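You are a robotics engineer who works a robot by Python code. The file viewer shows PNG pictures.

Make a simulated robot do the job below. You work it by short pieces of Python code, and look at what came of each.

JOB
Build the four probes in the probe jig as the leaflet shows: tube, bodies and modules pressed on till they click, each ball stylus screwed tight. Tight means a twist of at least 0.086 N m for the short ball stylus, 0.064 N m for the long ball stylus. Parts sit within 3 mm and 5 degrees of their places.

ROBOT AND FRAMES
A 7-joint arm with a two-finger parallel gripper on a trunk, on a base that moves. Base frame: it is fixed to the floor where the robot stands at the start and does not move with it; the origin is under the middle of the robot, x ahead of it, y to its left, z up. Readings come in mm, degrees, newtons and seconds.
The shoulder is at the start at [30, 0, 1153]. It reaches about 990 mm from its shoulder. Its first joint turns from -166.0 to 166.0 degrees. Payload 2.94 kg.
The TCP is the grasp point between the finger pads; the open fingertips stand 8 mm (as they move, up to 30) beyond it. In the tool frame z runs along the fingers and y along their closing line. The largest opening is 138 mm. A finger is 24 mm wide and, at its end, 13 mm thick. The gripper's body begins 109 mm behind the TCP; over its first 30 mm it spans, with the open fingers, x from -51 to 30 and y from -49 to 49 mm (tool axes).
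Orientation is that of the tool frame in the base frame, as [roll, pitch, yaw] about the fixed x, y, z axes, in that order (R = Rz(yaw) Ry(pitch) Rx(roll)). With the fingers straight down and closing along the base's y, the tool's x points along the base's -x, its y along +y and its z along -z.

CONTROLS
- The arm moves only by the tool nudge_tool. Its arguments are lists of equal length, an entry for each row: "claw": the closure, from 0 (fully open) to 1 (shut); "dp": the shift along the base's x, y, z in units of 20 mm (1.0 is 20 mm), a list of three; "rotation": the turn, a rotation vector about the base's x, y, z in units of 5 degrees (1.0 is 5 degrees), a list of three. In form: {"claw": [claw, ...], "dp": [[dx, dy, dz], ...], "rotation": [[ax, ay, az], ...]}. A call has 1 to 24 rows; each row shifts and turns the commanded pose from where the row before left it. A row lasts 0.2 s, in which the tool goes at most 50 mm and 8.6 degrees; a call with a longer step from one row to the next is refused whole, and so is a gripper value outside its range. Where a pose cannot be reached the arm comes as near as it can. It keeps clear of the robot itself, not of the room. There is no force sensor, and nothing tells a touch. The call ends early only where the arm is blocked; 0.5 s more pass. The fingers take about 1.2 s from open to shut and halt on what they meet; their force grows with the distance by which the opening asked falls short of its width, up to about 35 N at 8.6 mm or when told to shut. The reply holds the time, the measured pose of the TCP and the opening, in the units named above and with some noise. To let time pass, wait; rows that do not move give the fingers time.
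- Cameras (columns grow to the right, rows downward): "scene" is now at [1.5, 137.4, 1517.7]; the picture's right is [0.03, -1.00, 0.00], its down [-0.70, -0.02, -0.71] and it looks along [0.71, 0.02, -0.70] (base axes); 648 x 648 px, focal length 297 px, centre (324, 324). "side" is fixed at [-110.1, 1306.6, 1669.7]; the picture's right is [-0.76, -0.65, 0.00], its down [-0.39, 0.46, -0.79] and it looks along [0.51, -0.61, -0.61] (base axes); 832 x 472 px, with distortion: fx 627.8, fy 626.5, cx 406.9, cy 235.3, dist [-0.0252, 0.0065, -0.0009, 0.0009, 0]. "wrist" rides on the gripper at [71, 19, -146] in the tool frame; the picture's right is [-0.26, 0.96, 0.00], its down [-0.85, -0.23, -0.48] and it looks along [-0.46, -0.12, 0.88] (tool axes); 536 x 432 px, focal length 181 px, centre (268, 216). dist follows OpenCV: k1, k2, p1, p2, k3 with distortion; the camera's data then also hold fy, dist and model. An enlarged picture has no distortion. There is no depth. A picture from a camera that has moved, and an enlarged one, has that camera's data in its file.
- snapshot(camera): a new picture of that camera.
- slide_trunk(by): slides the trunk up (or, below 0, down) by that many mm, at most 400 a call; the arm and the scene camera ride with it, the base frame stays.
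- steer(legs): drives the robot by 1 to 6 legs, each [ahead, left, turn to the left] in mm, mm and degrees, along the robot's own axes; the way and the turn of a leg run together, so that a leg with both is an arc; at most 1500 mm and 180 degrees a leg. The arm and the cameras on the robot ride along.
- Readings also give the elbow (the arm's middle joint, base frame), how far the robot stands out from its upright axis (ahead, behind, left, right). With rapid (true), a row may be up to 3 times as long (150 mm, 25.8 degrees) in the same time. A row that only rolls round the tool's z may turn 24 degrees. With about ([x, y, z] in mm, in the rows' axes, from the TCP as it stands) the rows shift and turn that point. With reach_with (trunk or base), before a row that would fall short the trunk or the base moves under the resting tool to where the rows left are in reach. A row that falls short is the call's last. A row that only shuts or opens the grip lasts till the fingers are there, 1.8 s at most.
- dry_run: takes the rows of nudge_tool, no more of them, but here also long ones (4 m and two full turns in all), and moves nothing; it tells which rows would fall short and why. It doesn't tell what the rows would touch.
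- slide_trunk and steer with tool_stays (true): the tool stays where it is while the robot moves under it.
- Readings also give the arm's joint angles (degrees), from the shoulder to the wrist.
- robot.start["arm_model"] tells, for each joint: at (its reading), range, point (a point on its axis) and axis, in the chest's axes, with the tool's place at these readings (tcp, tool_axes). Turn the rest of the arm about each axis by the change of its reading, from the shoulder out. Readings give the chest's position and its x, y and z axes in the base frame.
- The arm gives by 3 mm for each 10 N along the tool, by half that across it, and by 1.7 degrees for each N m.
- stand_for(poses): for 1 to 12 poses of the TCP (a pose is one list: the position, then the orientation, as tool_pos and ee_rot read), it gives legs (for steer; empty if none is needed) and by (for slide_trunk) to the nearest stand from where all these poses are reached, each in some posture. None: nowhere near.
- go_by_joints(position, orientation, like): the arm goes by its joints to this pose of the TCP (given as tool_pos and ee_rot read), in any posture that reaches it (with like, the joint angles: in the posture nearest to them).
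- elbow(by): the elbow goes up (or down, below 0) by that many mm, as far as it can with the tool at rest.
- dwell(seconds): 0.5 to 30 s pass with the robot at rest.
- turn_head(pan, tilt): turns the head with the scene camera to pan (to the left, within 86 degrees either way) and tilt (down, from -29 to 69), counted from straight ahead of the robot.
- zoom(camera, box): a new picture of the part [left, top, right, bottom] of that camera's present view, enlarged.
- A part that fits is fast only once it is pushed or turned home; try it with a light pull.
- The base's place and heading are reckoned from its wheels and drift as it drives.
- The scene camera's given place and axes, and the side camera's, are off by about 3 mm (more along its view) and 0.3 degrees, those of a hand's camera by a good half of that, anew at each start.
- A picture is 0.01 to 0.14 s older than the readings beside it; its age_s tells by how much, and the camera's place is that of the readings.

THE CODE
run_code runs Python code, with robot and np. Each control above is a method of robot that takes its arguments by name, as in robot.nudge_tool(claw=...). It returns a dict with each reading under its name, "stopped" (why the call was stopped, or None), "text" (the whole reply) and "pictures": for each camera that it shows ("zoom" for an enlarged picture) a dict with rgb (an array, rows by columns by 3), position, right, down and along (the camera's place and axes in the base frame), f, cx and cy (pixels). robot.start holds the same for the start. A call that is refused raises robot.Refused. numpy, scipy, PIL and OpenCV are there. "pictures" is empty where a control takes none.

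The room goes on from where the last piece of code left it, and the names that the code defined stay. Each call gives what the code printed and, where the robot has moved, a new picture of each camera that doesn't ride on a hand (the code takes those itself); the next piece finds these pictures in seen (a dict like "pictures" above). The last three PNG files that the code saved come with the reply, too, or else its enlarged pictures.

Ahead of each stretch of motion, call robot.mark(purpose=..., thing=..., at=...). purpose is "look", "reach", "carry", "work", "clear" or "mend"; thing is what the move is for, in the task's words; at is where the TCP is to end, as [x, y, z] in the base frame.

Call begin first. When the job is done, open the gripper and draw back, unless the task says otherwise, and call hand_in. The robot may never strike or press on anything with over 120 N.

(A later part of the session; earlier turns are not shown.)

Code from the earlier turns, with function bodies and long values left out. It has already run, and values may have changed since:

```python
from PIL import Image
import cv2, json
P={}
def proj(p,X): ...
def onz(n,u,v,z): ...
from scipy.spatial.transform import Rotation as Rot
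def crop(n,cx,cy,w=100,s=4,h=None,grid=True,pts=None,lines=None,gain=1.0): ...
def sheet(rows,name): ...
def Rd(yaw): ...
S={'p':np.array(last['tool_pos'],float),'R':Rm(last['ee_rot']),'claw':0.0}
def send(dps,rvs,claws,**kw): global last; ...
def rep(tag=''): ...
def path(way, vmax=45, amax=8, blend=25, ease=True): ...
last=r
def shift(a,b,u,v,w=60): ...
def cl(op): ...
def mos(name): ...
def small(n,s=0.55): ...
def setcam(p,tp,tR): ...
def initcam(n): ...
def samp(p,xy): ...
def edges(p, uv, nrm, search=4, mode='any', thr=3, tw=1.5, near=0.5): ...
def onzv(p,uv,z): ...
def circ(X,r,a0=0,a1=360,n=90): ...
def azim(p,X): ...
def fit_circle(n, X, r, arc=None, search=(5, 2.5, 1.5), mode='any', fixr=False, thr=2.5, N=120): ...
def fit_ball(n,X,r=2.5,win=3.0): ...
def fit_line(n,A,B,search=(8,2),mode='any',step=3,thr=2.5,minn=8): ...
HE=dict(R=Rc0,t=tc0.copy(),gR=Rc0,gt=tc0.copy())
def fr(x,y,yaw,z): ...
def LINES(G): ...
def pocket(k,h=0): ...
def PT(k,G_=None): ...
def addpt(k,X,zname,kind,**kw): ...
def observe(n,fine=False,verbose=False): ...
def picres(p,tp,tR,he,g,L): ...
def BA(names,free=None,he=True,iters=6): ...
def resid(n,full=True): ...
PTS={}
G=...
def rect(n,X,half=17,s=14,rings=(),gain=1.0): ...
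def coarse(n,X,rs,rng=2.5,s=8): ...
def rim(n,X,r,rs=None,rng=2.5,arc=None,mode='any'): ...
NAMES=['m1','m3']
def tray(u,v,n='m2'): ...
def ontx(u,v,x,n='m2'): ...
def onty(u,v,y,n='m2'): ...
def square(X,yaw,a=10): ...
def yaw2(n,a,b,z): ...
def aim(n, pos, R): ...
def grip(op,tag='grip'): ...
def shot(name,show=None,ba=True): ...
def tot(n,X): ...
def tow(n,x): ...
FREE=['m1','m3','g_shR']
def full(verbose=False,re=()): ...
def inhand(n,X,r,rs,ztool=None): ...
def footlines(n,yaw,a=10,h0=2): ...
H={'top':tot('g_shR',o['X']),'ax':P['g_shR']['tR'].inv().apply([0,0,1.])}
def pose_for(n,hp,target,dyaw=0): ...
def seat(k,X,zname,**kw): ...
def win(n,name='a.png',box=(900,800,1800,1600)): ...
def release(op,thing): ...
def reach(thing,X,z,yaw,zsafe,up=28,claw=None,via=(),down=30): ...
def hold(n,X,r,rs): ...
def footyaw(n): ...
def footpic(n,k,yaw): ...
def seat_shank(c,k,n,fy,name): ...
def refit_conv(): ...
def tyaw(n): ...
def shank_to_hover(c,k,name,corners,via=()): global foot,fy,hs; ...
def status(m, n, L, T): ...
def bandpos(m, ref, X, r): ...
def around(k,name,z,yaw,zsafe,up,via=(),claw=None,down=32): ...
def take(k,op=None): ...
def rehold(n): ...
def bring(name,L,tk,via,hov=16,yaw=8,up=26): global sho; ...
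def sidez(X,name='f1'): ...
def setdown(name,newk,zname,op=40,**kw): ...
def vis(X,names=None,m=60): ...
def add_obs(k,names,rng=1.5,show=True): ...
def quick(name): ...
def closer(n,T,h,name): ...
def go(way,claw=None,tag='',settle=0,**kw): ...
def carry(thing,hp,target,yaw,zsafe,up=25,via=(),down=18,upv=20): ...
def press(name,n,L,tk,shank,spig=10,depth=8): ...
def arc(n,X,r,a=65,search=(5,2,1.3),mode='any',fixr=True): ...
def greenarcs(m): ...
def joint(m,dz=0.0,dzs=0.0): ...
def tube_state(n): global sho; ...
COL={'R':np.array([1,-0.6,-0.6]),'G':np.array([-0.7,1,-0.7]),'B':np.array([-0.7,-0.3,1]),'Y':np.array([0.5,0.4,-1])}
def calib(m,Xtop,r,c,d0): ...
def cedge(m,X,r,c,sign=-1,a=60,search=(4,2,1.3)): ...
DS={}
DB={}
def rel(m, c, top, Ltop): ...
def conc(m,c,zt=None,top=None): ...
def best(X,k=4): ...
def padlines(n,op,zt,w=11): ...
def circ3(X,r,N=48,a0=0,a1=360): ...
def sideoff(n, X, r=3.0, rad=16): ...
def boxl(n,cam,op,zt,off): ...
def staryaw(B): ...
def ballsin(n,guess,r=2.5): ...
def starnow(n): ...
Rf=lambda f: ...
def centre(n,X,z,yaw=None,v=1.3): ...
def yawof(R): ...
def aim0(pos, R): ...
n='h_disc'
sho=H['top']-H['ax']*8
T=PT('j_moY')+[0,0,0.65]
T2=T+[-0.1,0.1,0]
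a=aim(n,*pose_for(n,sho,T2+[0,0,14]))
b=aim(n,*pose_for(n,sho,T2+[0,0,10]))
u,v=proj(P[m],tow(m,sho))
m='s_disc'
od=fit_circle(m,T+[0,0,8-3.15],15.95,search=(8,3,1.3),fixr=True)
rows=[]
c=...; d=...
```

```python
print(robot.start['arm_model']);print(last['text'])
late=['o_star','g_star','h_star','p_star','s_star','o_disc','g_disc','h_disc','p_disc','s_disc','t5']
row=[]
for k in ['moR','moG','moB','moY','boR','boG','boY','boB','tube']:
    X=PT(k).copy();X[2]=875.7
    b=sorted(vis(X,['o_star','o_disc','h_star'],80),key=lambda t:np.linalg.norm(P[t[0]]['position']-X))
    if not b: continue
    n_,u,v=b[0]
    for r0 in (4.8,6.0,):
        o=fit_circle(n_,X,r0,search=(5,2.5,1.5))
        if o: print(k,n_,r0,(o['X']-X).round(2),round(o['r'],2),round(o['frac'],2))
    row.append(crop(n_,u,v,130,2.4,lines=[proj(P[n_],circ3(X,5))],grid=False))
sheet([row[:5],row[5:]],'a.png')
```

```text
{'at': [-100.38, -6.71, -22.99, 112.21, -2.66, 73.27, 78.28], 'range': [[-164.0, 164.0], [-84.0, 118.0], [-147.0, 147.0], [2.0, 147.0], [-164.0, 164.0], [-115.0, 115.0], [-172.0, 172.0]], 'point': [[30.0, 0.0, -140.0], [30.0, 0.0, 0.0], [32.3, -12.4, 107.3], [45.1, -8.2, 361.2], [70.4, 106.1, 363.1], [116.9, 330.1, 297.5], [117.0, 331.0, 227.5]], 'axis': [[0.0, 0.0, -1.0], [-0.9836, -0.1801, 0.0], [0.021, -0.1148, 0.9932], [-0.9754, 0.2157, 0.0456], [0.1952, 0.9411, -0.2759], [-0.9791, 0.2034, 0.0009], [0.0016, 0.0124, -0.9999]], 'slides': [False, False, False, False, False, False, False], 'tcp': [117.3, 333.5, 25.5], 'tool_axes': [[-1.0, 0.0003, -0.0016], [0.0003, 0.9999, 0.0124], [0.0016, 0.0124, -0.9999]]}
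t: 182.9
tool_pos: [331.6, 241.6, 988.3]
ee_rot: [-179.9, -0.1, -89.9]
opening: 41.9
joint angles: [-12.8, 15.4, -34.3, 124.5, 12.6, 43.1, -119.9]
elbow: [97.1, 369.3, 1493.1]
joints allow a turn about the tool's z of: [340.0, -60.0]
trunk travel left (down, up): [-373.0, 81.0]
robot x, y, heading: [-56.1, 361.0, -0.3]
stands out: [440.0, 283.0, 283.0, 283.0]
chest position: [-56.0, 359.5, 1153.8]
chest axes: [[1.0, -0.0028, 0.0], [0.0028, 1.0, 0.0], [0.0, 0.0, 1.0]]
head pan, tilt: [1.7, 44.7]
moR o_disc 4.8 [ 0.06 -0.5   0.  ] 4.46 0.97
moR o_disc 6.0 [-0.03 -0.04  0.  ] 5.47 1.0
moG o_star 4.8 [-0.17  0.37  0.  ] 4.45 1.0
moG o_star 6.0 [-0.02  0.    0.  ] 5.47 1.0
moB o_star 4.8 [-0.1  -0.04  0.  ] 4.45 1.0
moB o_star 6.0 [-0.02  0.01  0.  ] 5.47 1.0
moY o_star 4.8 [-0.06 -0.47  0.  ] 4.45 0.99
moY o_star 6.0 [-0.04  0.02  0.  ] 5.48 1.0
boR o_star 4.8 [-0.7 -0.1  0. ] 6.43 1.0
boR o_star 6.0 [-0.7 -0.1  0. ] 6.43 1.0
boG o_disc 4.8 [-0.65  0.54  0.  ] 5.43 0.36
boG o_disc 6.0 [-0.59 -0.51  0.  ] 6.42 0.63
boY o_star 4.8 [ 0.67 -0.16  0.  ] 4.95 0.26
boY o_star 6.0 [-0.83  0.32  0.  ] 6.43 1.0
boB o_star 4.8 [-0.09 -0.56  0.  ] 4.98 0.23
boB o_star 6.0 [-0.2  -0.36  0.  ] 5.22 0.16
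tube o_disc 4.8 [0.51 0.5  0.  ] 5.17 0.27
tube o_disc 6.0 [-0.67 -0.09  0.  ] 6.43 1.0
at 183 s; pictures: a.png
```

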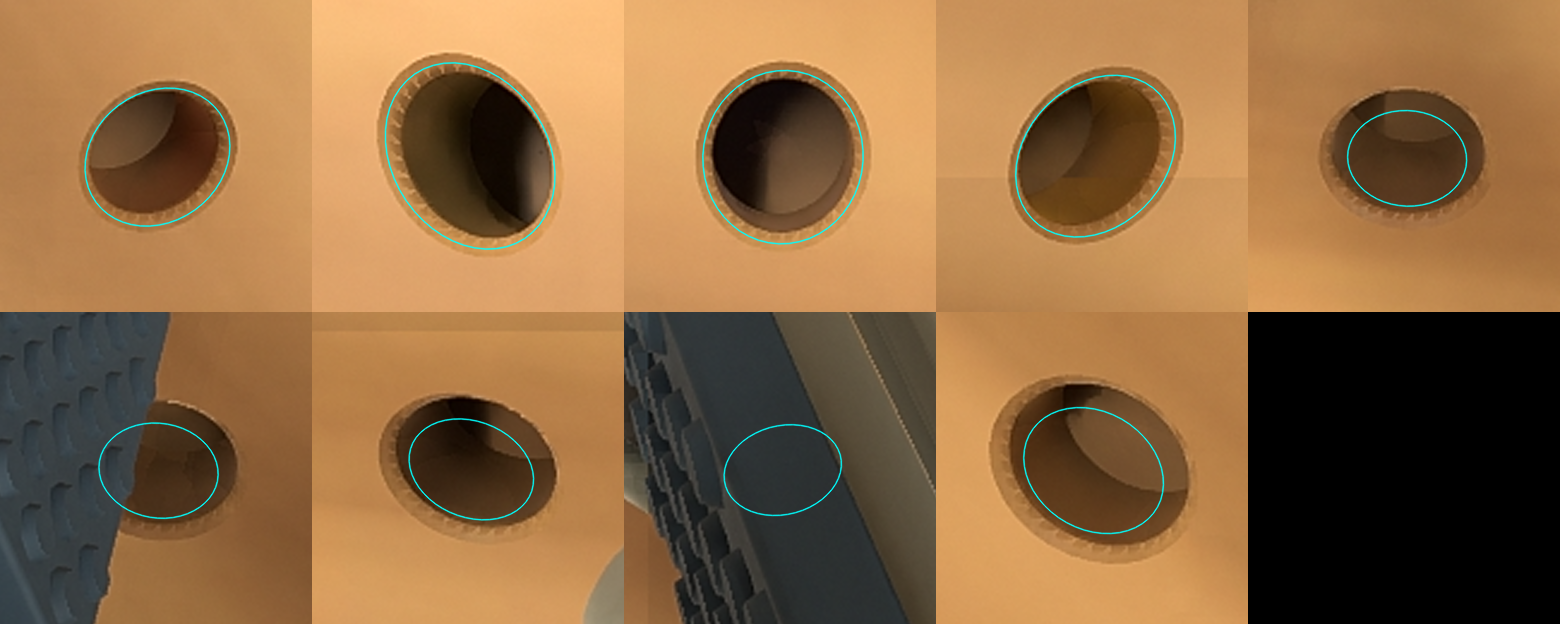

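```python
HOLES={}
for k,r_ in [('moR',4.45),('moG',4.45),('moB',4.45),('moY',4.45),('boR',6.43),('boG',6.43),('boY',6.43),('tube',6.43)]:
    X=PT(k).copy();X[2]=874.7;seat('ho_'+k,X,'z_hole',r=r_,rs=[r_,r_+1.0]);HOLES['ho_'+k]=r_
def slope(n,X): c=P[n]['position'];return np.linalg.norm((X-c)[:2])/(c[2]-X[2])
if '_observe' not in globals(): _observe=observe
def observe(n,fine=False,verbose=False):
    r=_observe(n,fine,verbose)
    P[n]['ob']=[o for o in P[n]['ob'] if not(o[1] in HOLES and slope(n,PT(o[1]))>1.1)]
    return r
for k in HOLES: add_obs(k,[n_ for n_ in late if slope(n_,PT(k))<1.1],show=False)
full();print(G['z_hole'],HE['t'],{k:sum(any(o[1]==k for o in P[n_]['ob']) for n_ in NAMES) for k in HOLES});resid('o_star');resid('h_disc')
CEN=tot('h_star',rim('h_star',tow('h_star',[-0.5,0.15,22.25]),2.9,[2.9,6.8])['X'])*[1,1,0];print('centre of the fingers',CEN)
def to_stylus(k,name,yaw,way,op=26,z=907.6,nclose=3):
    X=PT(k);R=Rd(yaw);a=aim0(np.array([X[0],X[1],z])-R.apply(CEN),R);R1=S['R'];Rf=lambda f:Rot.from_rotvec(f*(a[1]*R1.inv()).as_rotvec())*R1
    robot.mark(purpose='reach',thing=name,at=[round(X[0],1),round(X[1],1),z])
    top=X[2]+3+30+8
    w=[(np.array(p,float),Rf(f),v) for p,f,v in way]+[(np.r_[a[0][:2],top+4],a[1],36),(a[0]+[0,0,18],a[1],24),(a[0]+[0,0,3],a[1],10),(a[0],a[1],2)]
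    dps,rvs=path(w);c=[S['claw']]*nclose+[cl(op)]*(len(dps)-nclose)
    send(dps,rvs,c);rep('reach')
    n='o_'+k;shot(n);FREE.append(n);full(re=[n]);resid(n)
    print('ball in tool',tot(n,PT(k)),'hub',tot(n,np.r_[PT(k)[:2],887.7]),'want',CEN)
    Image.fromarray(small(n,0.5)).save('a.png');return n
p0=S['p'].copy()
n=to_stylus('stA','short ball stylus',115,[(p0+[0,0,22],0,16),(p0+[45,3,28],0.15,40),((475,252,990),0.8,45)])
sidez(PT('stA')-[0,0,15],'f1')
```

```text
874.6888819952826 [  71.39   21.09 -144.64] {'ho_moR': 6, 'ho_moG': 7, 'ho_moB': 2, 'ho_moY': 2, 'ho_boR': 2, 'ho_boG': 0, 'ho_boY': 2, 'ho_tube': 2}
o_star nobs 16 tp [529.84 496.96 907.25] -cmd [ 1.38 -0.07 -0.55] [-0.03  0.07  0.11] -read [ 0.04 -0.64  0.35] sd [0.09 0.1  0.08] | bF(0.1,-0.1) bB(-0.6,-0.2) bLf(1.1,-0.3) stB(-0.0,-0.1) stC(-0.2,-0.0) sb1(-0.5,0.4) sb2(0.1,-0.0) sb3(0.2,-0.0) sb4(0.2,-0.4) disc(0.1,0.2) star(-0.1,0.0) ho_moG(-0.0,-0.0) ho_moB(-0.0,-0.0) ho_moY(0.0,0.0) ho_boR(-0.0,-0.0) ho_boY(-0.0,-0.0)
h_disc nobs 12 tp [ 331.19  240.28 1006.02] -cmd [ 0.76 -0.81 -0.61] [0.02 0.18 0.16] -read [ 0.49 -0.72  0.22] sd [0.16 0.19 0.17] | bF(0.0,-0.2) bR(0.0,-0.2) bB(0.3,0.1) jF(-1.1,-1.2) jB(1.0,0.4) jR(0.1,-0.5) sF(-0.1,0.4) sB(-0.2,0.2) stA(0.1,-0.0) stB(-0.2,0.0) stL(-0.1,0.1) ho_moR(-0.1,-0.0)
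centre of the fingers [-0.56  0.15  0.  ]
reach t 185.6 pos [521.9, 255.8, 908.1] rot [-179.8, -0.1, -64.8] open 26.2 | meas-cmd [ 2.11 -0.21 -0.32] [ 0.09 -0.04  0.4 ] | q [-4.2, 45.7, -21.7, 88.4, 20.5, 49.5, -140.2] chest [-55.9, 359.5, 1154.0]
o_stA nobs 12 tp [521.33 255.72 908.14] -cmd [ 1.54 -0.28 -0.27] [ 0.11 -0.03  0.32] -read [-0.57 -0.08  0.04] sd [0.04 0.04 0.05] | 
o_stA nobs 12 tp [521.38 255.69 908.15] -cmd [ 1.59 -0.32 -0.27] [ 0.11 -0.03  0.32] -read [-0.52 -0.11  0.05] sd [0.18 0.16 0.09] | bF(0.0,0.6) bR(0.3,0.3) bB(-0.4,-0.4) jF(-0.2,-0.1) jB(1.4,0.2) jR(0.1,0.2) sF(0.3,-0.1) sB(-0.2,-0.1) stA(0.0,-0.2) ho_moR(-0.1,-0.3) ho_boG(0.0,-0.0) ho_tube(0.1,0.0)
ball in tool [-0.52  1.14 -5.53] hub [-0.56  1.24 20.44] want [-0.56  0.15  0.  ]
at 186 s; pictures: scene, side, a.png, f1.png
```

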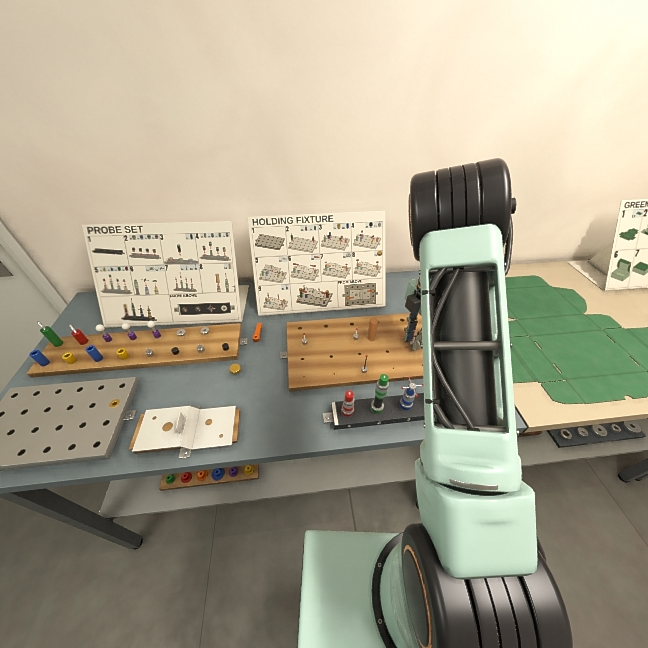

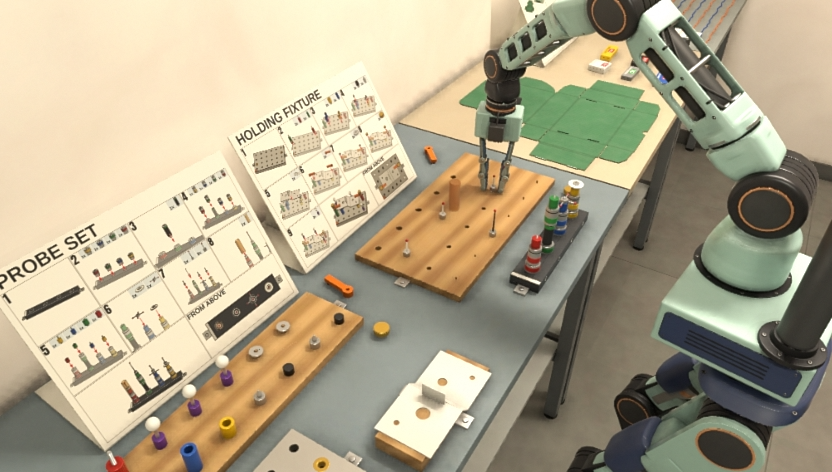

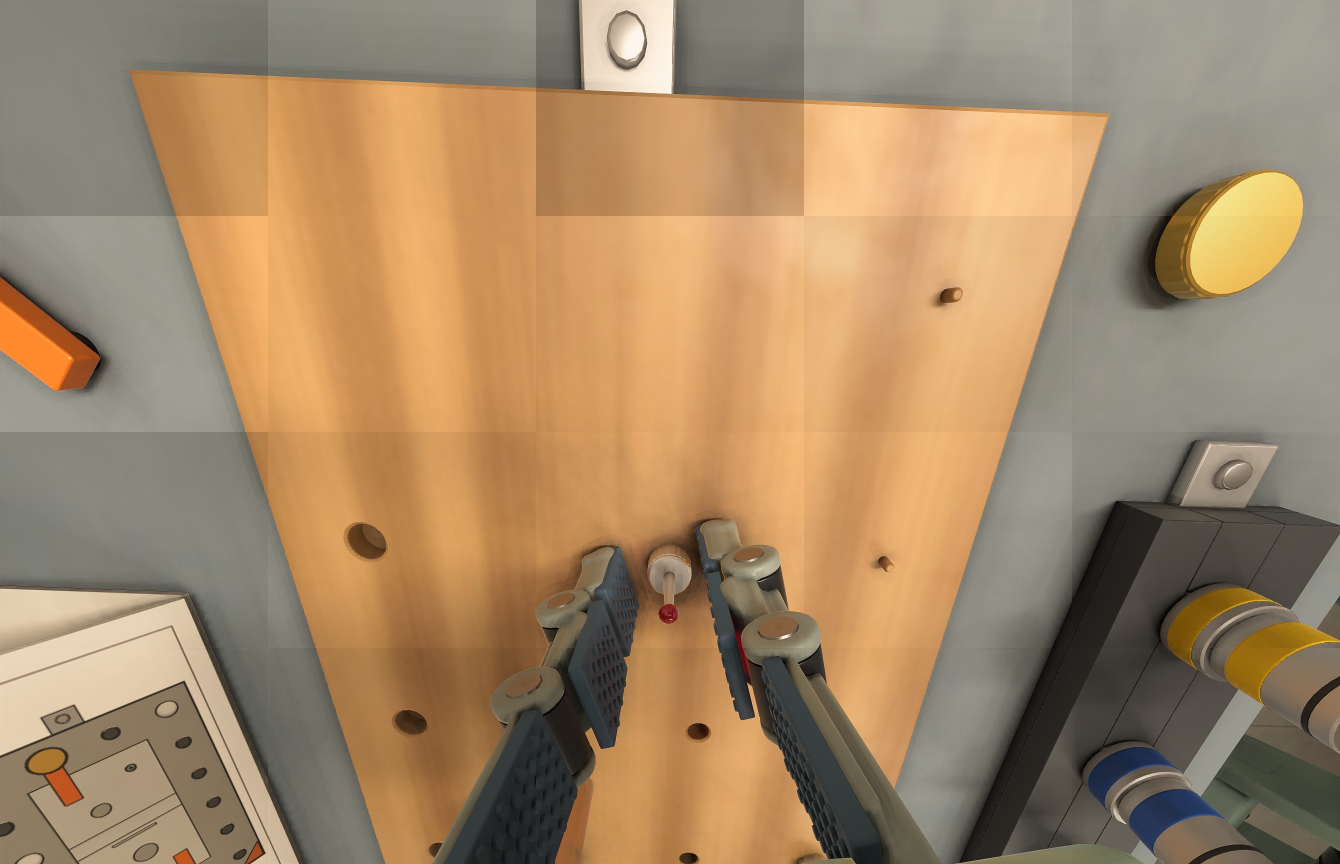

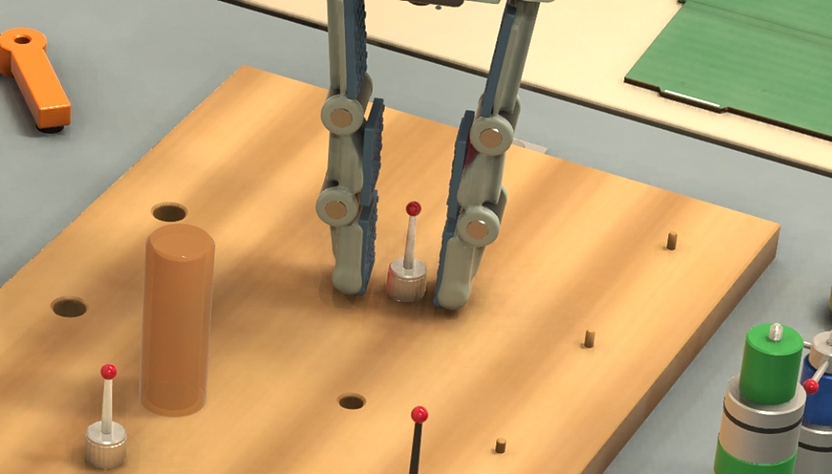

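```python
CEN=np.array([-0.3,0.15,0])
def styobs(n,hub,Lb,show=False):
    # hub: guess of the hub's top centre (world); returns hub top and ball, at the guessed heights
    o=rim(n,hub,6.68,[6.68]);B=np.array(o['X'])+[0,0,Lb];b=fit_ball(n,B,3.0)
    Bx=onz(n,*b['uv'],B[2])
    if show: print(n,'hub',o['X'].round(2),'r %.2f frac %.2f'%(o['r'],o['frac']),'ball-hub',(Bx-o['X']).round(2),'rb %.2f frac %.2f'%(b['r'],b['frac']))
    return o['X'],Bx
def take_st(k,op):
    Lb=26 if k!='stL' else 52.1
    grip(op);PTS[k]['on']=False
    g='g_'+k;shot(g);full(re=[g])
    X=PT(k)-[0,0,Lb];h,b=styobs(g,X,Lb,True);print('moved',h-X,b-PT(k))
    H.clear();H.update(top=tot(g,h),ball=tot(g,b),Lb=Lb,k=k,g=g);H['ax']=(H['ball']-H['top'])/np.linalg.norm(H['ball']-H['top']);print('in tool',H['top'],H['ball'])
    u,v=proj(P[g],h);sheet([[crop(g,u,v+20,250,4)]],'a.png')
styobs('o_stA',PT('stA')-[0,0,26],26,True)
centre('o_stA',PT('stA'),907.6)
take_st('stA',9)
sidez(PT('stA')-[0,0,15],'f1')
```

```text
o_stA hub [519.98 255.87 887.67] r 6.73 frac 0.72 ball-hub [ 0.13 -0.16 26.  ] rb 2.86 frac 1.00
centre t 186.2 pos [521.2, 256.1, 907.1] rot [179.8, 0.0, -64.8] open 26.2 | meas-cmd [ 2.42  0.31 -0.77] [0.02 0.15 0.4 ] | q [-4.2, 46.0, -21.7, 88.1, 20.3, 50.0, -140.0] chest [-55.8, 359.6, 1154.0]
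grip t 187.0 pos [519.3, 255.6, 907.6] rot [179.8, 0.0, -64.8] open 14.6 | meas-cmd [ 0.52 -0.19 -0.27] [0.02 0.15 0.4 ] | q [-4.2, 46.0, -21.7, 88.2, 20.3, 50.0, -140.0] chest [-56.0, 359.5, 1154.0]
g_stA nobs 11 tp [519.97 255.4  906.99] -cmd [ 1.19 -0.39 -0.88] [0.08 0.21 0.33] -read [ 0.67 -0.2  -0.61] sd [0.07 0.05 0.05] | 
g_stA hub [519.54 255.53 887.68] r 6.74 frac 0.71 ball-hub [ 0.2  -0.09 26.  ] rb 2.86 frac 1.00
moved [-0.54 -0.11  0.  ] [-0.34 -0.21  0.  ]
in tool [-0.27  0.22 19.33] [-0.13  0.19 -6.67]
at 187 s; pictures: scene, side, a.png, f1.png
```

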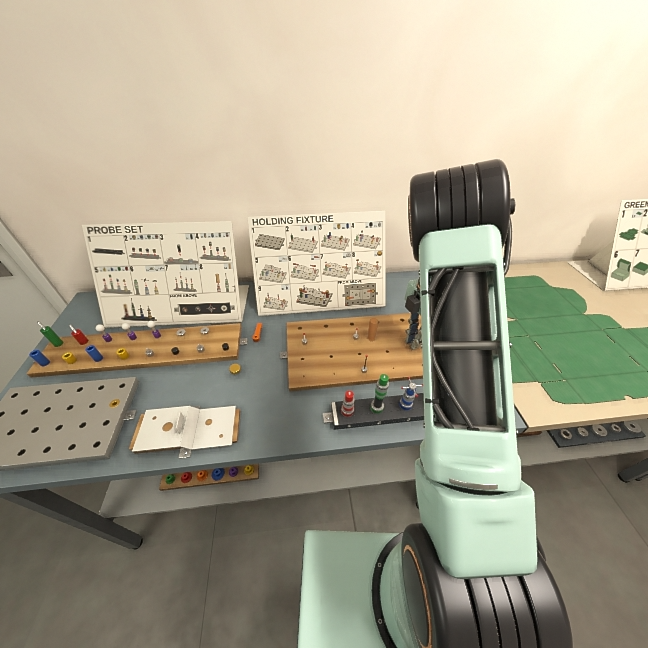

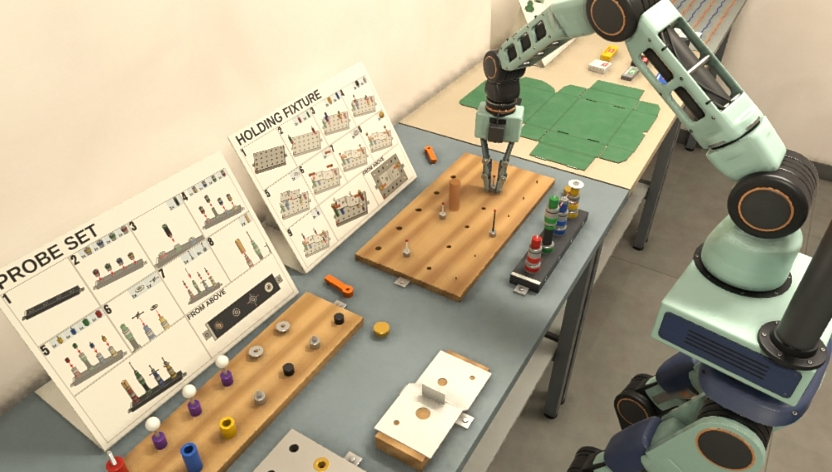

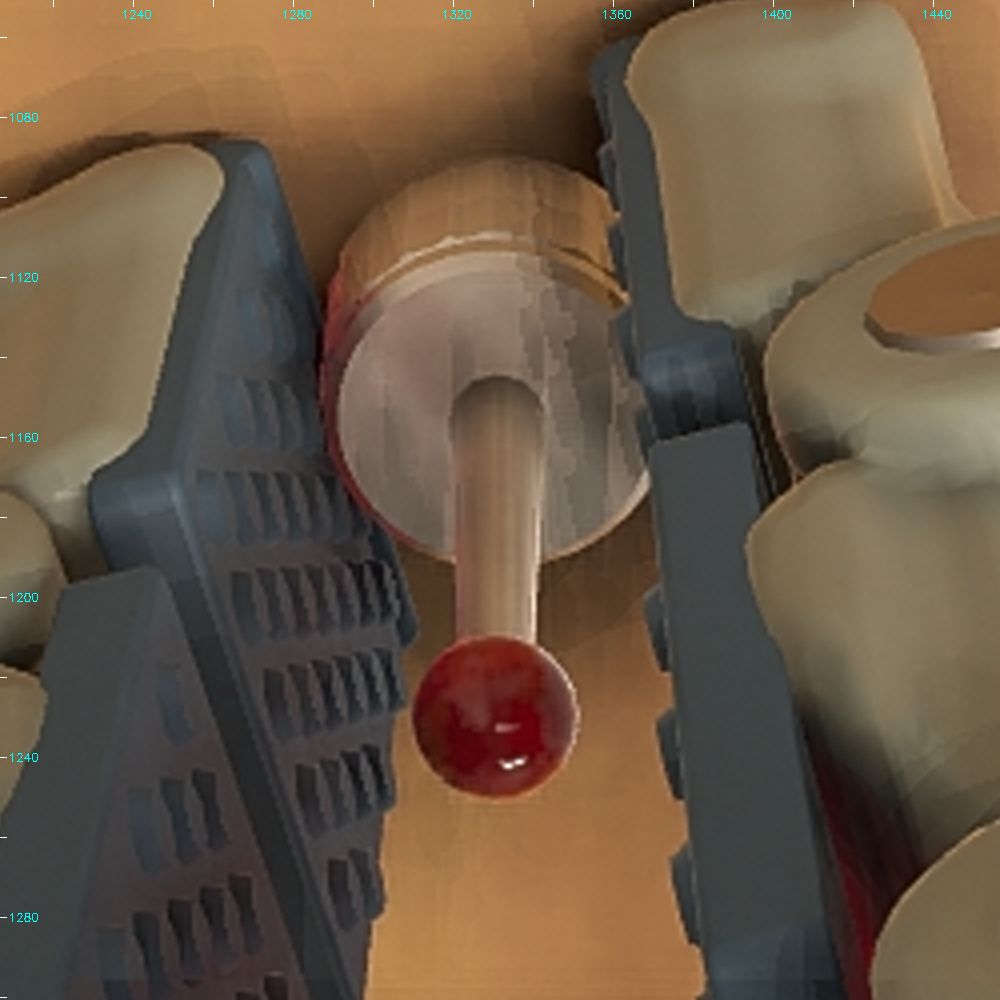

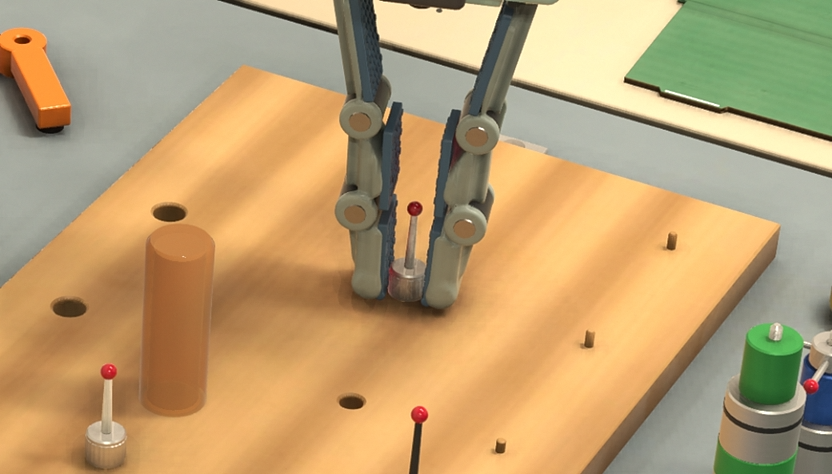

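```python
H['ax']=np.array([0,0,-1.])
sho=H['top']-H['ax']*12
T=PT('j_moR')+[0,0,0.65]
carry('short ball stylus',sho,T+[0,0,8.5],158,0,up=14,upv=7,via=[(512,265,960),(450,350,1008),(378,446,1018)],down=16)
n='h_stA';shot(n);FREE.append(n);full(re=[n]);resid(n);print(last["joints allow a turn about the tool's z of"])
def restylus(n):
    k=H['k'];h,b=styobs(H['g'],PT(k)-[0,0,H['Lb']],H['Lb']);H['top']=tot(H['g'],h);H['ball']=tot(H['g'],b)
    h,b=styobs(n,tow(n,H['top']),H['Lb'],True);print('in tool then',H['top'],H['ball'],'now',tot(n,h),tot(n,b))
restylus(n);sho=H['top']-H['ax']*12;T=PT('j_moR')+[0,0,0.65]
print('hub bottom',tow(n,sho),'target',T,'off',tow(n,sho)-T)
Image.fromarray(small(n,0.5)).save('a.png');u,v=proj(P[n],tow(n,sho));sheet([[crop(n,u,v,300,3.3,lines=[proj(P[n],circ3(PT('j_moR'),9))])]],'b.png');sidez(T,'f1')
```

```text
carry t 190.6 pos [301.0, 450.6, 1000.4] rot [179.9, -0.1, -22.0] open 14.6 | meas-cmd [0.12 1.7  0.75] [-0.08  0.18  0.15] | q [-26.6, 7.2, -11.8, 130.3, 2.1, 42.8, -144.7] chest [-56.1, 358.9, 1152.5]
h_stA nobs 12 tp [302.41 449.01 999.4 ] -cmd [ 1.54  0.12 -0.26] [-0.06  0.32  0.12] -read [ 1.41 -1.59 -1.  ] sd [0.06 0.05 0.09] | 
h_stA nobs 13 tp [302.23 449.05 999.46] -cmd [ 1.35  0.16 -0.19] [-0.06  0.29  0.13] -read [ 1.23 -1.55 -0.94] sd [0.21 0.13 0.11] | bF(0.2,-0.4) bLf(0.1,-0.0) jF(-0.6,-0.6) jB(-0.3,-0.5) sF(0.2,0.2) sB(-0.2,-0.1) w1(-0.5,0.2) w2(-0.0,0.1) stL(0.0,-0.0) j_moG(-0.0,0.0) ho_moG(0.3,0.1) ho_moB(0.0,-0.0) ho_moY(-0.1,0.0)
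[360.0, -30.0]
Traceback (most recent call last):
  File "code109", line 9, in <module>
    restylus(n);sho=H['top']-H['ax']*12;T=PT('j_moR')+[0,0,0.65]
    ~~~~~~~~^^^
  File "code109", line 8, in restylus
    h,b=styobs(n,tow(n,H['top']),H['Lb'],True);print('in tool then',H['top'],H['ball'],'now',tot(n,h),tot(n,b))
        ~~~~~~^^^^^^^^^^^^^^^^^^^^^^^^^^^^^^^^
  File "code108", line 5, in styobs
    Bx=onz(n,*b['uv'],B[2])
              ~^^^^^^
TypeError: 'NoneType' object is not subscriptable
at 191 s; pictures: scene, side, 2153_zoom.png, 2154_zoom.png, 2155_zoom.png
```

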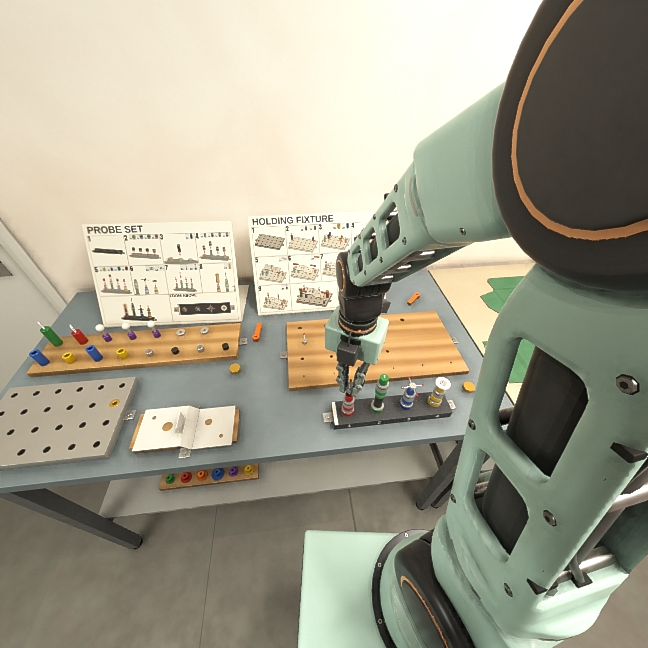

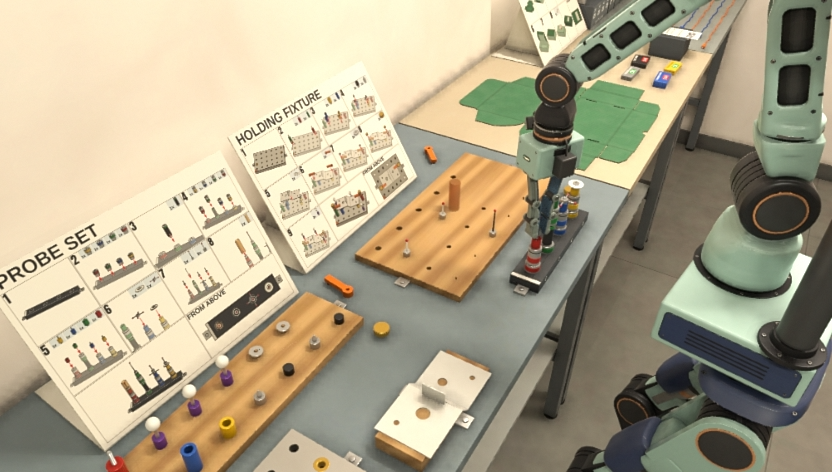

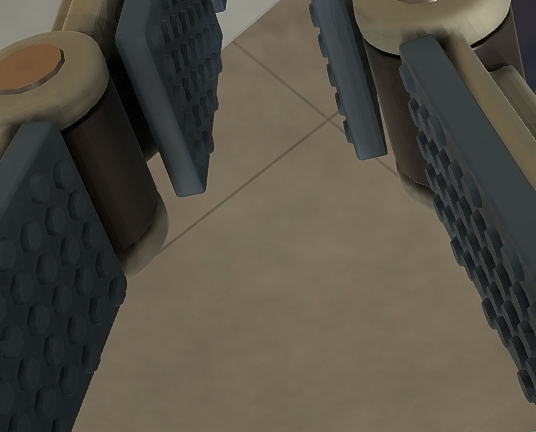

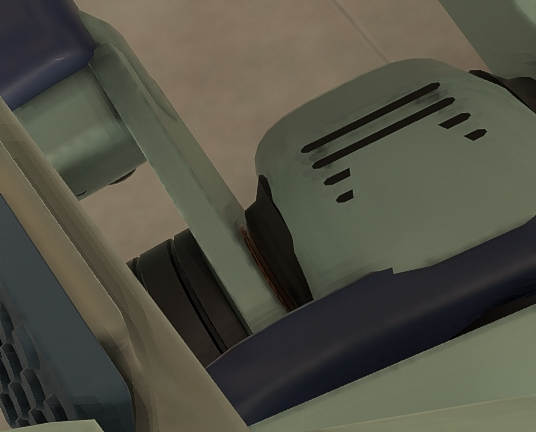

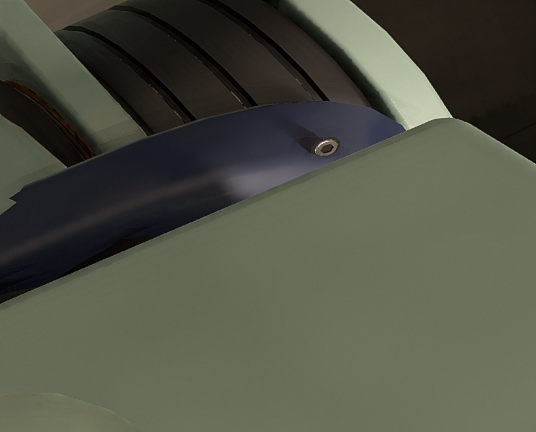

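```python
sho=H['top']-H['ax']*12;T=PT('j_moR')+[0,0,0.65]
print('hub bottom',tow(n,sho),'target',T,'off',tow(n,sho)-T,HE['t'],H)
Image.fromarray(small(n,0.5)).save('a.png');u,v=proj(P[n],tow(n,sho));sheet([[crop(n,u,v,300,3.3,lines=[proj(P[n],circ3(PT('j_moR'),9)),proj(P[n],circ3(tow(n,H['top']),6.7))],pts=[proj(P[n],tow(n,H['ball']))])]],'b.png');sidez(T,'f1')
```

```text
hub bottom [301.91 448.85 968.12] target [300.92 448.29 958.99] off [0.99 0.56 9.13] [  71.45   21.1  -144.63] {'top': array([-0.21,  0.24, 19.34]), 'ball': array([-0.07,  0.21, -6.66]), 'Lb': 26, 'k': 'stA', 'g': 'g_stA', 'ax': array([ 0.,  0., -1.])}
at 191 s; pictures: a.png, b.png, f1.png
```

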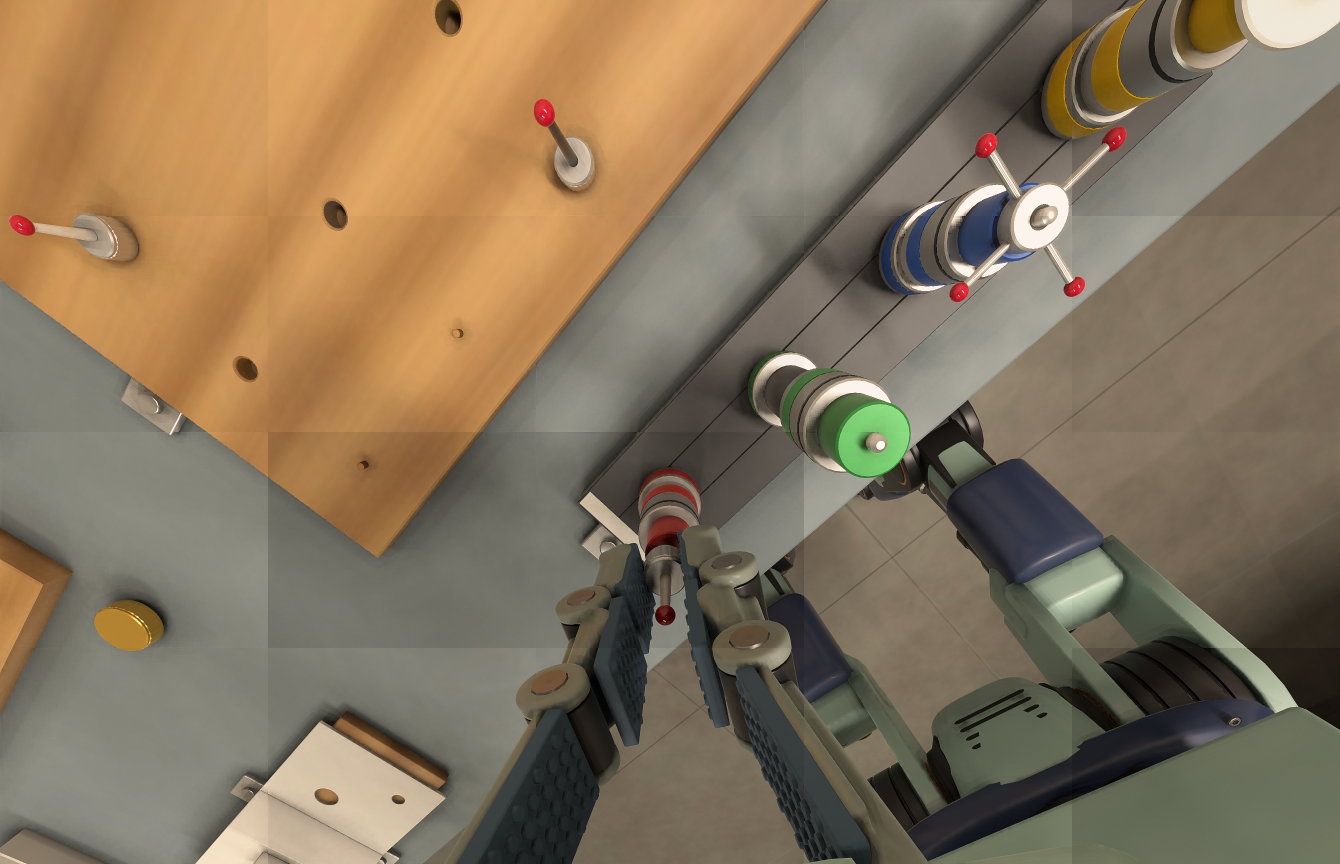

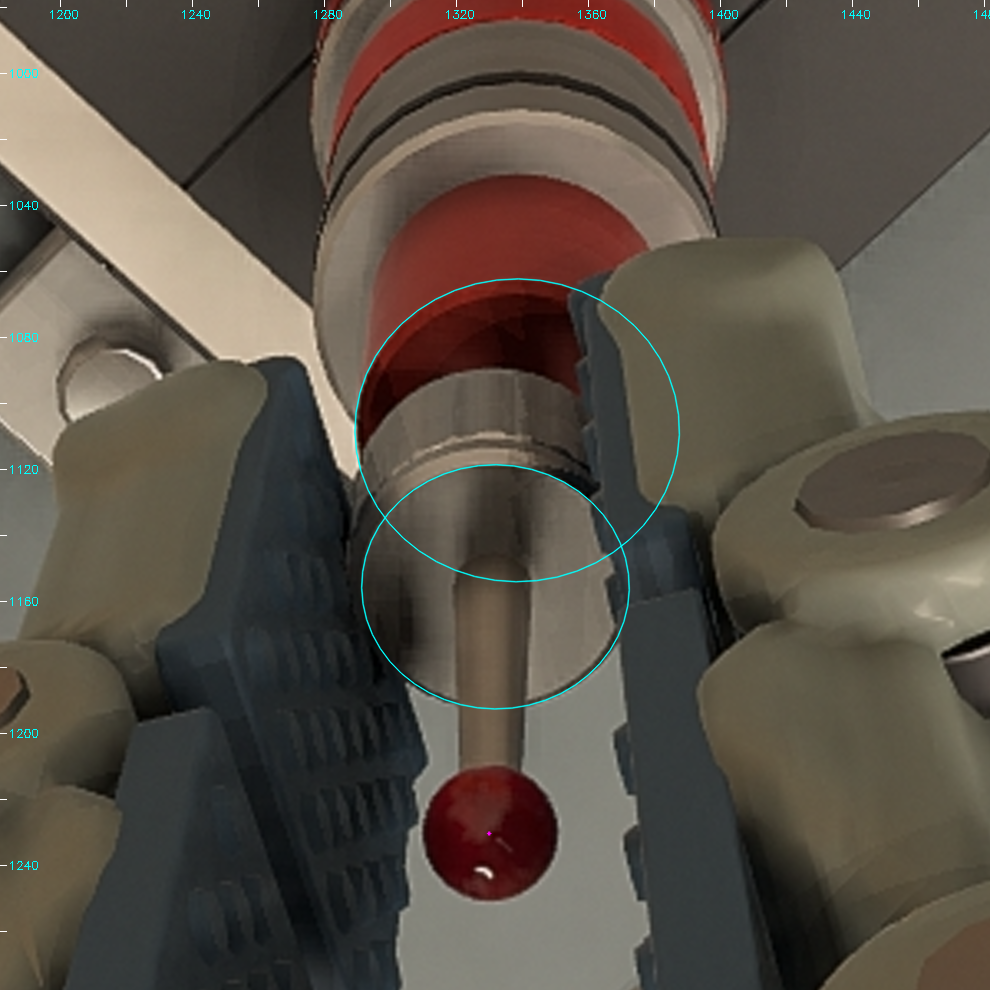

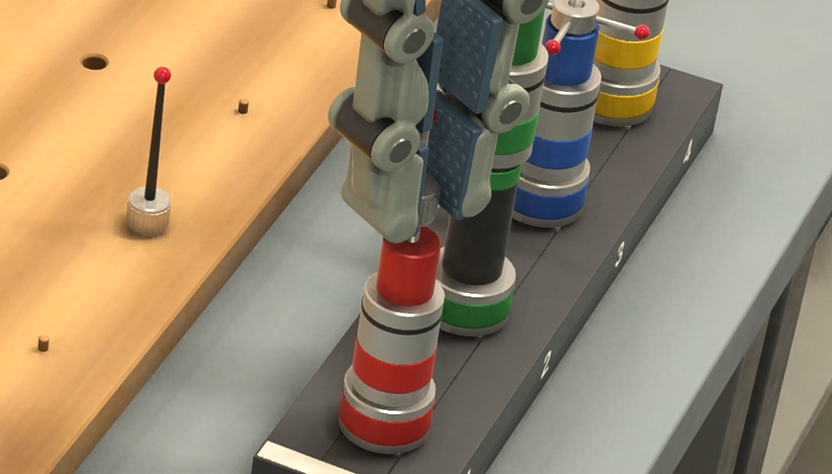

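```python
from scipy.ndimage import map_coordinates
def ball2(n,X,r=3.0,N=72):
    p=P[n];im=p['rgb'];u,v=proj(p,X);w=70;x0,y0=int(u)-w,int(v)-w
    c=im[y0:y0+2*w,x0:x0+2*w].astype(float)+1;ch=(c[...,0]-c[...,1])/(c[...,0]+c[...,1]+20)
    X=np.array(X,float)
    for it in range(3):
        d=X-p['position'];L=np.linalg.norm(d);d/=L;e1=np.cross(d,p['down']);e1/=np.linalg.norm(e1);e2=np.cross(d,e1)
        a=np.linspace(0,2*np.pi,N,endpoint=False);rr=np.linspace(r-1.4,r+1.4,57) if it==0 else np.linspace(r-0.8,r+0.8,41)
        Q=X+rr[None,:,None]*(np.cos(a)[:,None,None]*e1+np.sin(a)[:,None,None]*e2)
        uv=proj(p,Q.reshape(-1,3));s=map_coordinates(ch,[uv[:,1]-y0,uv[:,0]-x0],order=1).reshape(N,-1)
        g=-np.gradient(cv2.GaussianBlur(s,(7,1),1.5),axis=1);j=g[:,2:-2].argmax(1)+2;re=rr[j]
        A=np.c_[np.cos(a),np.sin(a),np.ones(N)];wt=np.ones(N)
        for _ in range(8):
            q=np.linalg.lstsq(A*wt[:,None],re*wt,rcond=None)[0];e=re-A@q;wt=1/np.sqrt(1+(e/0.07)**2)
        X=X+q[0]*e1+q[1]*e2
    return dict(uv=proj(p,X),r=q[2],frac=float(np.mean(abs(e)<0.12)))
gb_=ball2('g_stA',tow('g_stA',H['ball']));hb_=ball2(n,tow(n,H['ball']));print(gb_,hb_)
def modpos(n,c,top):
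    # the probe's axis at the module, from the module's foot and the body's and shank's bands
    top=np.array(top,float)
    f=fit_circle(n,top-[0,0,19.35],9.0,arc=(-55,55),search=(5,2,1.3),mode=tuple(-COL[c]) if 0 else 'any',fixr=True,N=200,thr=2)
    b=cedge(n,top-[0,0,19.1+DB[c]],12.7,c,search=(5,2,1.3));s=cedge(n,top-[0,0,57.1+DS[c]],14.9,c,search=(5,2,1.3))
    print(n,'foot',(f['X']-top)[:2].round(2),round(f['frac'],2),'body',(b['X']-top)[:2].round(2),round(b['frac'],2),'shank',(s['X']-top)[:2].round(2),round(s['frac'],2))
    return f,b,s
print(COL.keys(),DB,DS)
ck=list(COL.keys())[0];modpos(n,ck,PT('j_moR'))
for n_ in ['u_moR','h_moB','t5']:
    try: modpos(n_,ck,PT('j_moR'))
    except Exception as e: print(n_,e)
PTS['j_moR']['on']=False
a=aim(n,*pose_for(n,sho,T+[-0.2,0,5.9]))
go([(*a,1.7)],tag='closer')
m='c_stA';shot(m);print('off',tow(m,sho)-T,'axis',P[m]['tR'].apply([0,0,1]));modpos(m,ck,PT('j_moR'));sidez(T,'f1')
```

```text
{'uv': array([1329.79, 1229.99]), 'r': np.float64(2.844185413214669), 'frac': 0.9027777777777778} {'uv': array([1330.06, 1229.98]), 'r': np.float64(2.856812628188893), 'frac': 1.0}
dict_keys(['R', 'G', 'B', 'Y']) {'R': np.float64(31.509821117169604), 'G': np.float64(31.397019062313717), 'B': np.float64(31.26659857009054), 'Y': np.float64(31.589395952689777)} {'R': np.float64(12.90804955626692), 'G': np.float64(12.657811872241682), 'B': np.float64(12.618913499059868), 'Y': np.float64(12.839594763787098)}
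h_stA foot [-0.36  0.18] 1.0 body [-0.15  0.02] 1.0 shank [-0.18  0.07] 0.99
u_moR foot [ 0.09 -0.07] 0.9 body [-0.08  0.01] 1.0 shank [0.15 0.  ] 1.0
h_moB foot [0.09 0.44] 0.98 body [-0.19 -0.12] 1.0 shank [-0.21 -0.22] 1.0
t5 foot [-0.37  0.23] 0.97 body [-0.06  0.02] 1.0 shank [-0.04  0.01] 0.99
closer t 191.5 pos [300.1, 449.1, 996.3] rot [-179.8, -0.4, -22.0] open 14.6 | meas-cmd [ 0.44  0.82 -0.12] [-0.02 -0.15  0.15] | q [-26.7, 7.1, -11.7, 131.1, 1.9, 41.5, -144.5] chest [-55.9, 358.9, 1152.5]
c_stA nobs 11 tp [301.13 448.92 996.  ] -cmd [ 1.48  0.64 -0.42] [-0.13 -0.14  0.13] -read [ 1.03 -0.18 -0.3 ] sd [0.05 0.04 0.09] | 
off [0.16 0.44 5.67] axis [ 0.01 -0.   -1.  ]
c_stA foot [-0.33  0.21] 1.0 body [-0.14  0.05] 1.0 shank [-0.18  0.11] 0.99
at 192 s; pictures: scene, side, f1.png
```

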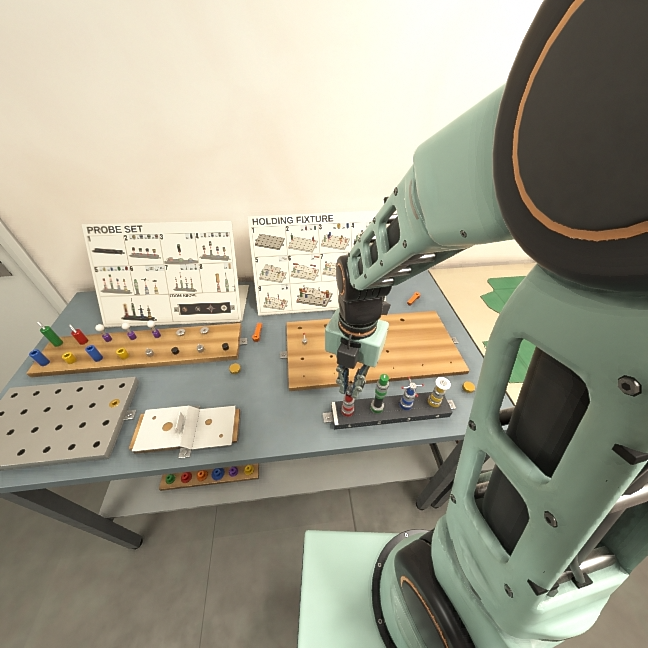

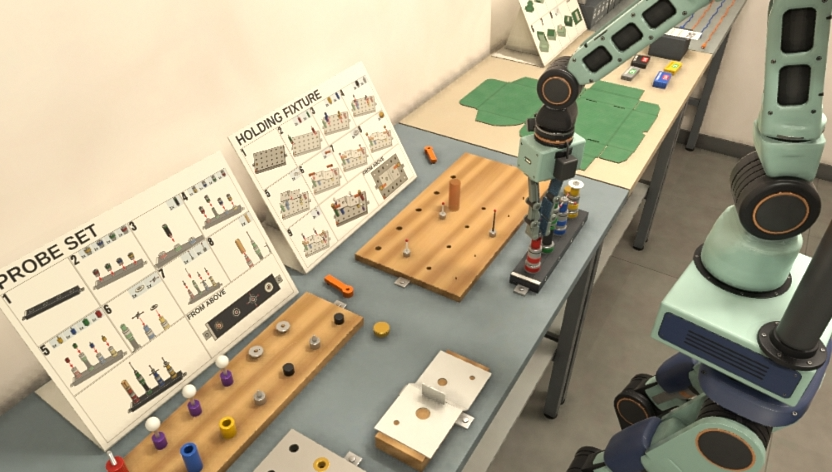

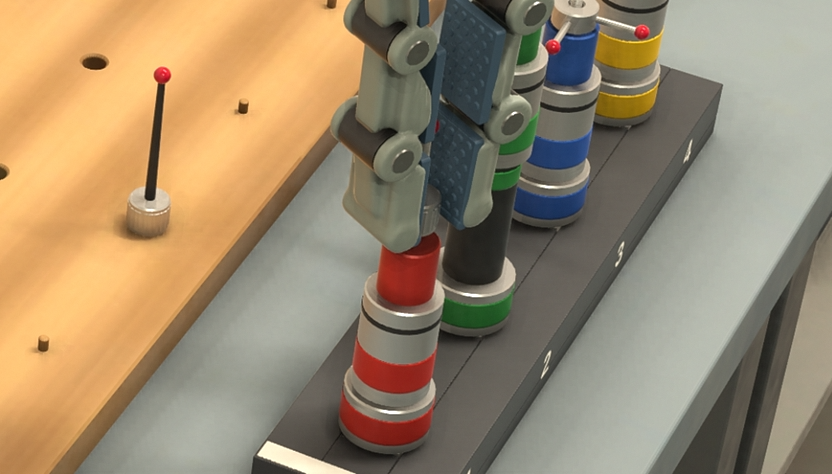

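```python
T2=T+[-0.12,0.03,0]
a=aim(m,*pose_for(m,sho,T2+[0,0,4.9]));b=aim(m,*pose_for(m,sho,T2+[0,0,2.2]))
robot.mark(purpose='carry',thing='short ball stylus',at=b[0].round(1).tolist())
go([(*a,0.9),(*b,1.4)],tag='on stud')
def sstat(m,ref,T,c=None):
    p=P[m];e=(p['tp']-p['cp'])-(P[ref]['tp']-P[ref]['cp']);er=((p['tR']*p['cR'].inv())).as_rotvec(degrees=True)
    X=tow(m,H['ball']);b=ball2(m,X);d=b['uv']-proj(p,X)
    print(m,'off',(tow(m,sho)-T).round(2),'push %.1f N'%(e[2]/0.3),'side',e[:2].round(2),'rot err',er.round(3),'yaw %.2f'%yawof(p['tR']),'ball px',d.round(2),'axis',np.degrees(p['tR'].apply([0,0,1])[:2]).round(2))
shot('p_stA');sstat('p_stA','c_stA',T2);modpos('p_stA','R',PT('j_moR'));sidez(T,'f1')
u,v=proj(P['p_stA'],tow('p_stA',sho));sheet([[crop('p_stA',u,v,300,3.3,gain=1.4)]],'b.png')
def rollrows(deg,step=24,dz=0):
    n=int(np.ceil(abs(deg)/step));zt=S['R'].apply([0,0,1.])
    return [zt*dz/n]*n,[zt*deg/n]*n
for dz in (0,1.0):
    dps,rvs=rollrows(300,24,dz)
    try: print(robot.dry_run(claw=[S['claw']]*len(dps),dp=(np.array(dps)/20).tolist(),rotation=(np.array(rvs)/5).tolist())['text'])
    except Exception as e: print('refused',e)
```

```text
on stud t 192.4 pos [300.1, 447.7, 993.0] rot [179.9, 0.0, -22.2] open 14.6 | meas-cmd [ 0.49 -0.13  0.05] [-0.22 -0.1  -0.05] | q [-26.5, 7.8, -11.7, 130.9, 2.3, 41.6, -144.9] chest [-56.1, 358.8, 1152.5]
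p_stA nobs 10 tp [301.1  448.23 992.97] -cmd [1.49 0.41 0.02] [-0.24 -0.08  0.09] -read [ 1.    0.53 -0.03] sd [0.06 0.04 0.09] | 
p_stA off [-0.02 -0.29  2.64] push 1.5 N side [ 0.01 -0.23] rot err [-0.24 -0.09  0.09] yaw 157.94 ball px [ 0.15 -0.85] axis [-0.06 -0.11]
p_stA foot [-0.05 -0.04] 1.0 body [ 0.22 -0.22] 1.0 shank [ 0.19 -0.19] 1.0
every row is in reach
every row is in reach
at 192 s; pictures: scene, side, f1.png, b.png
```

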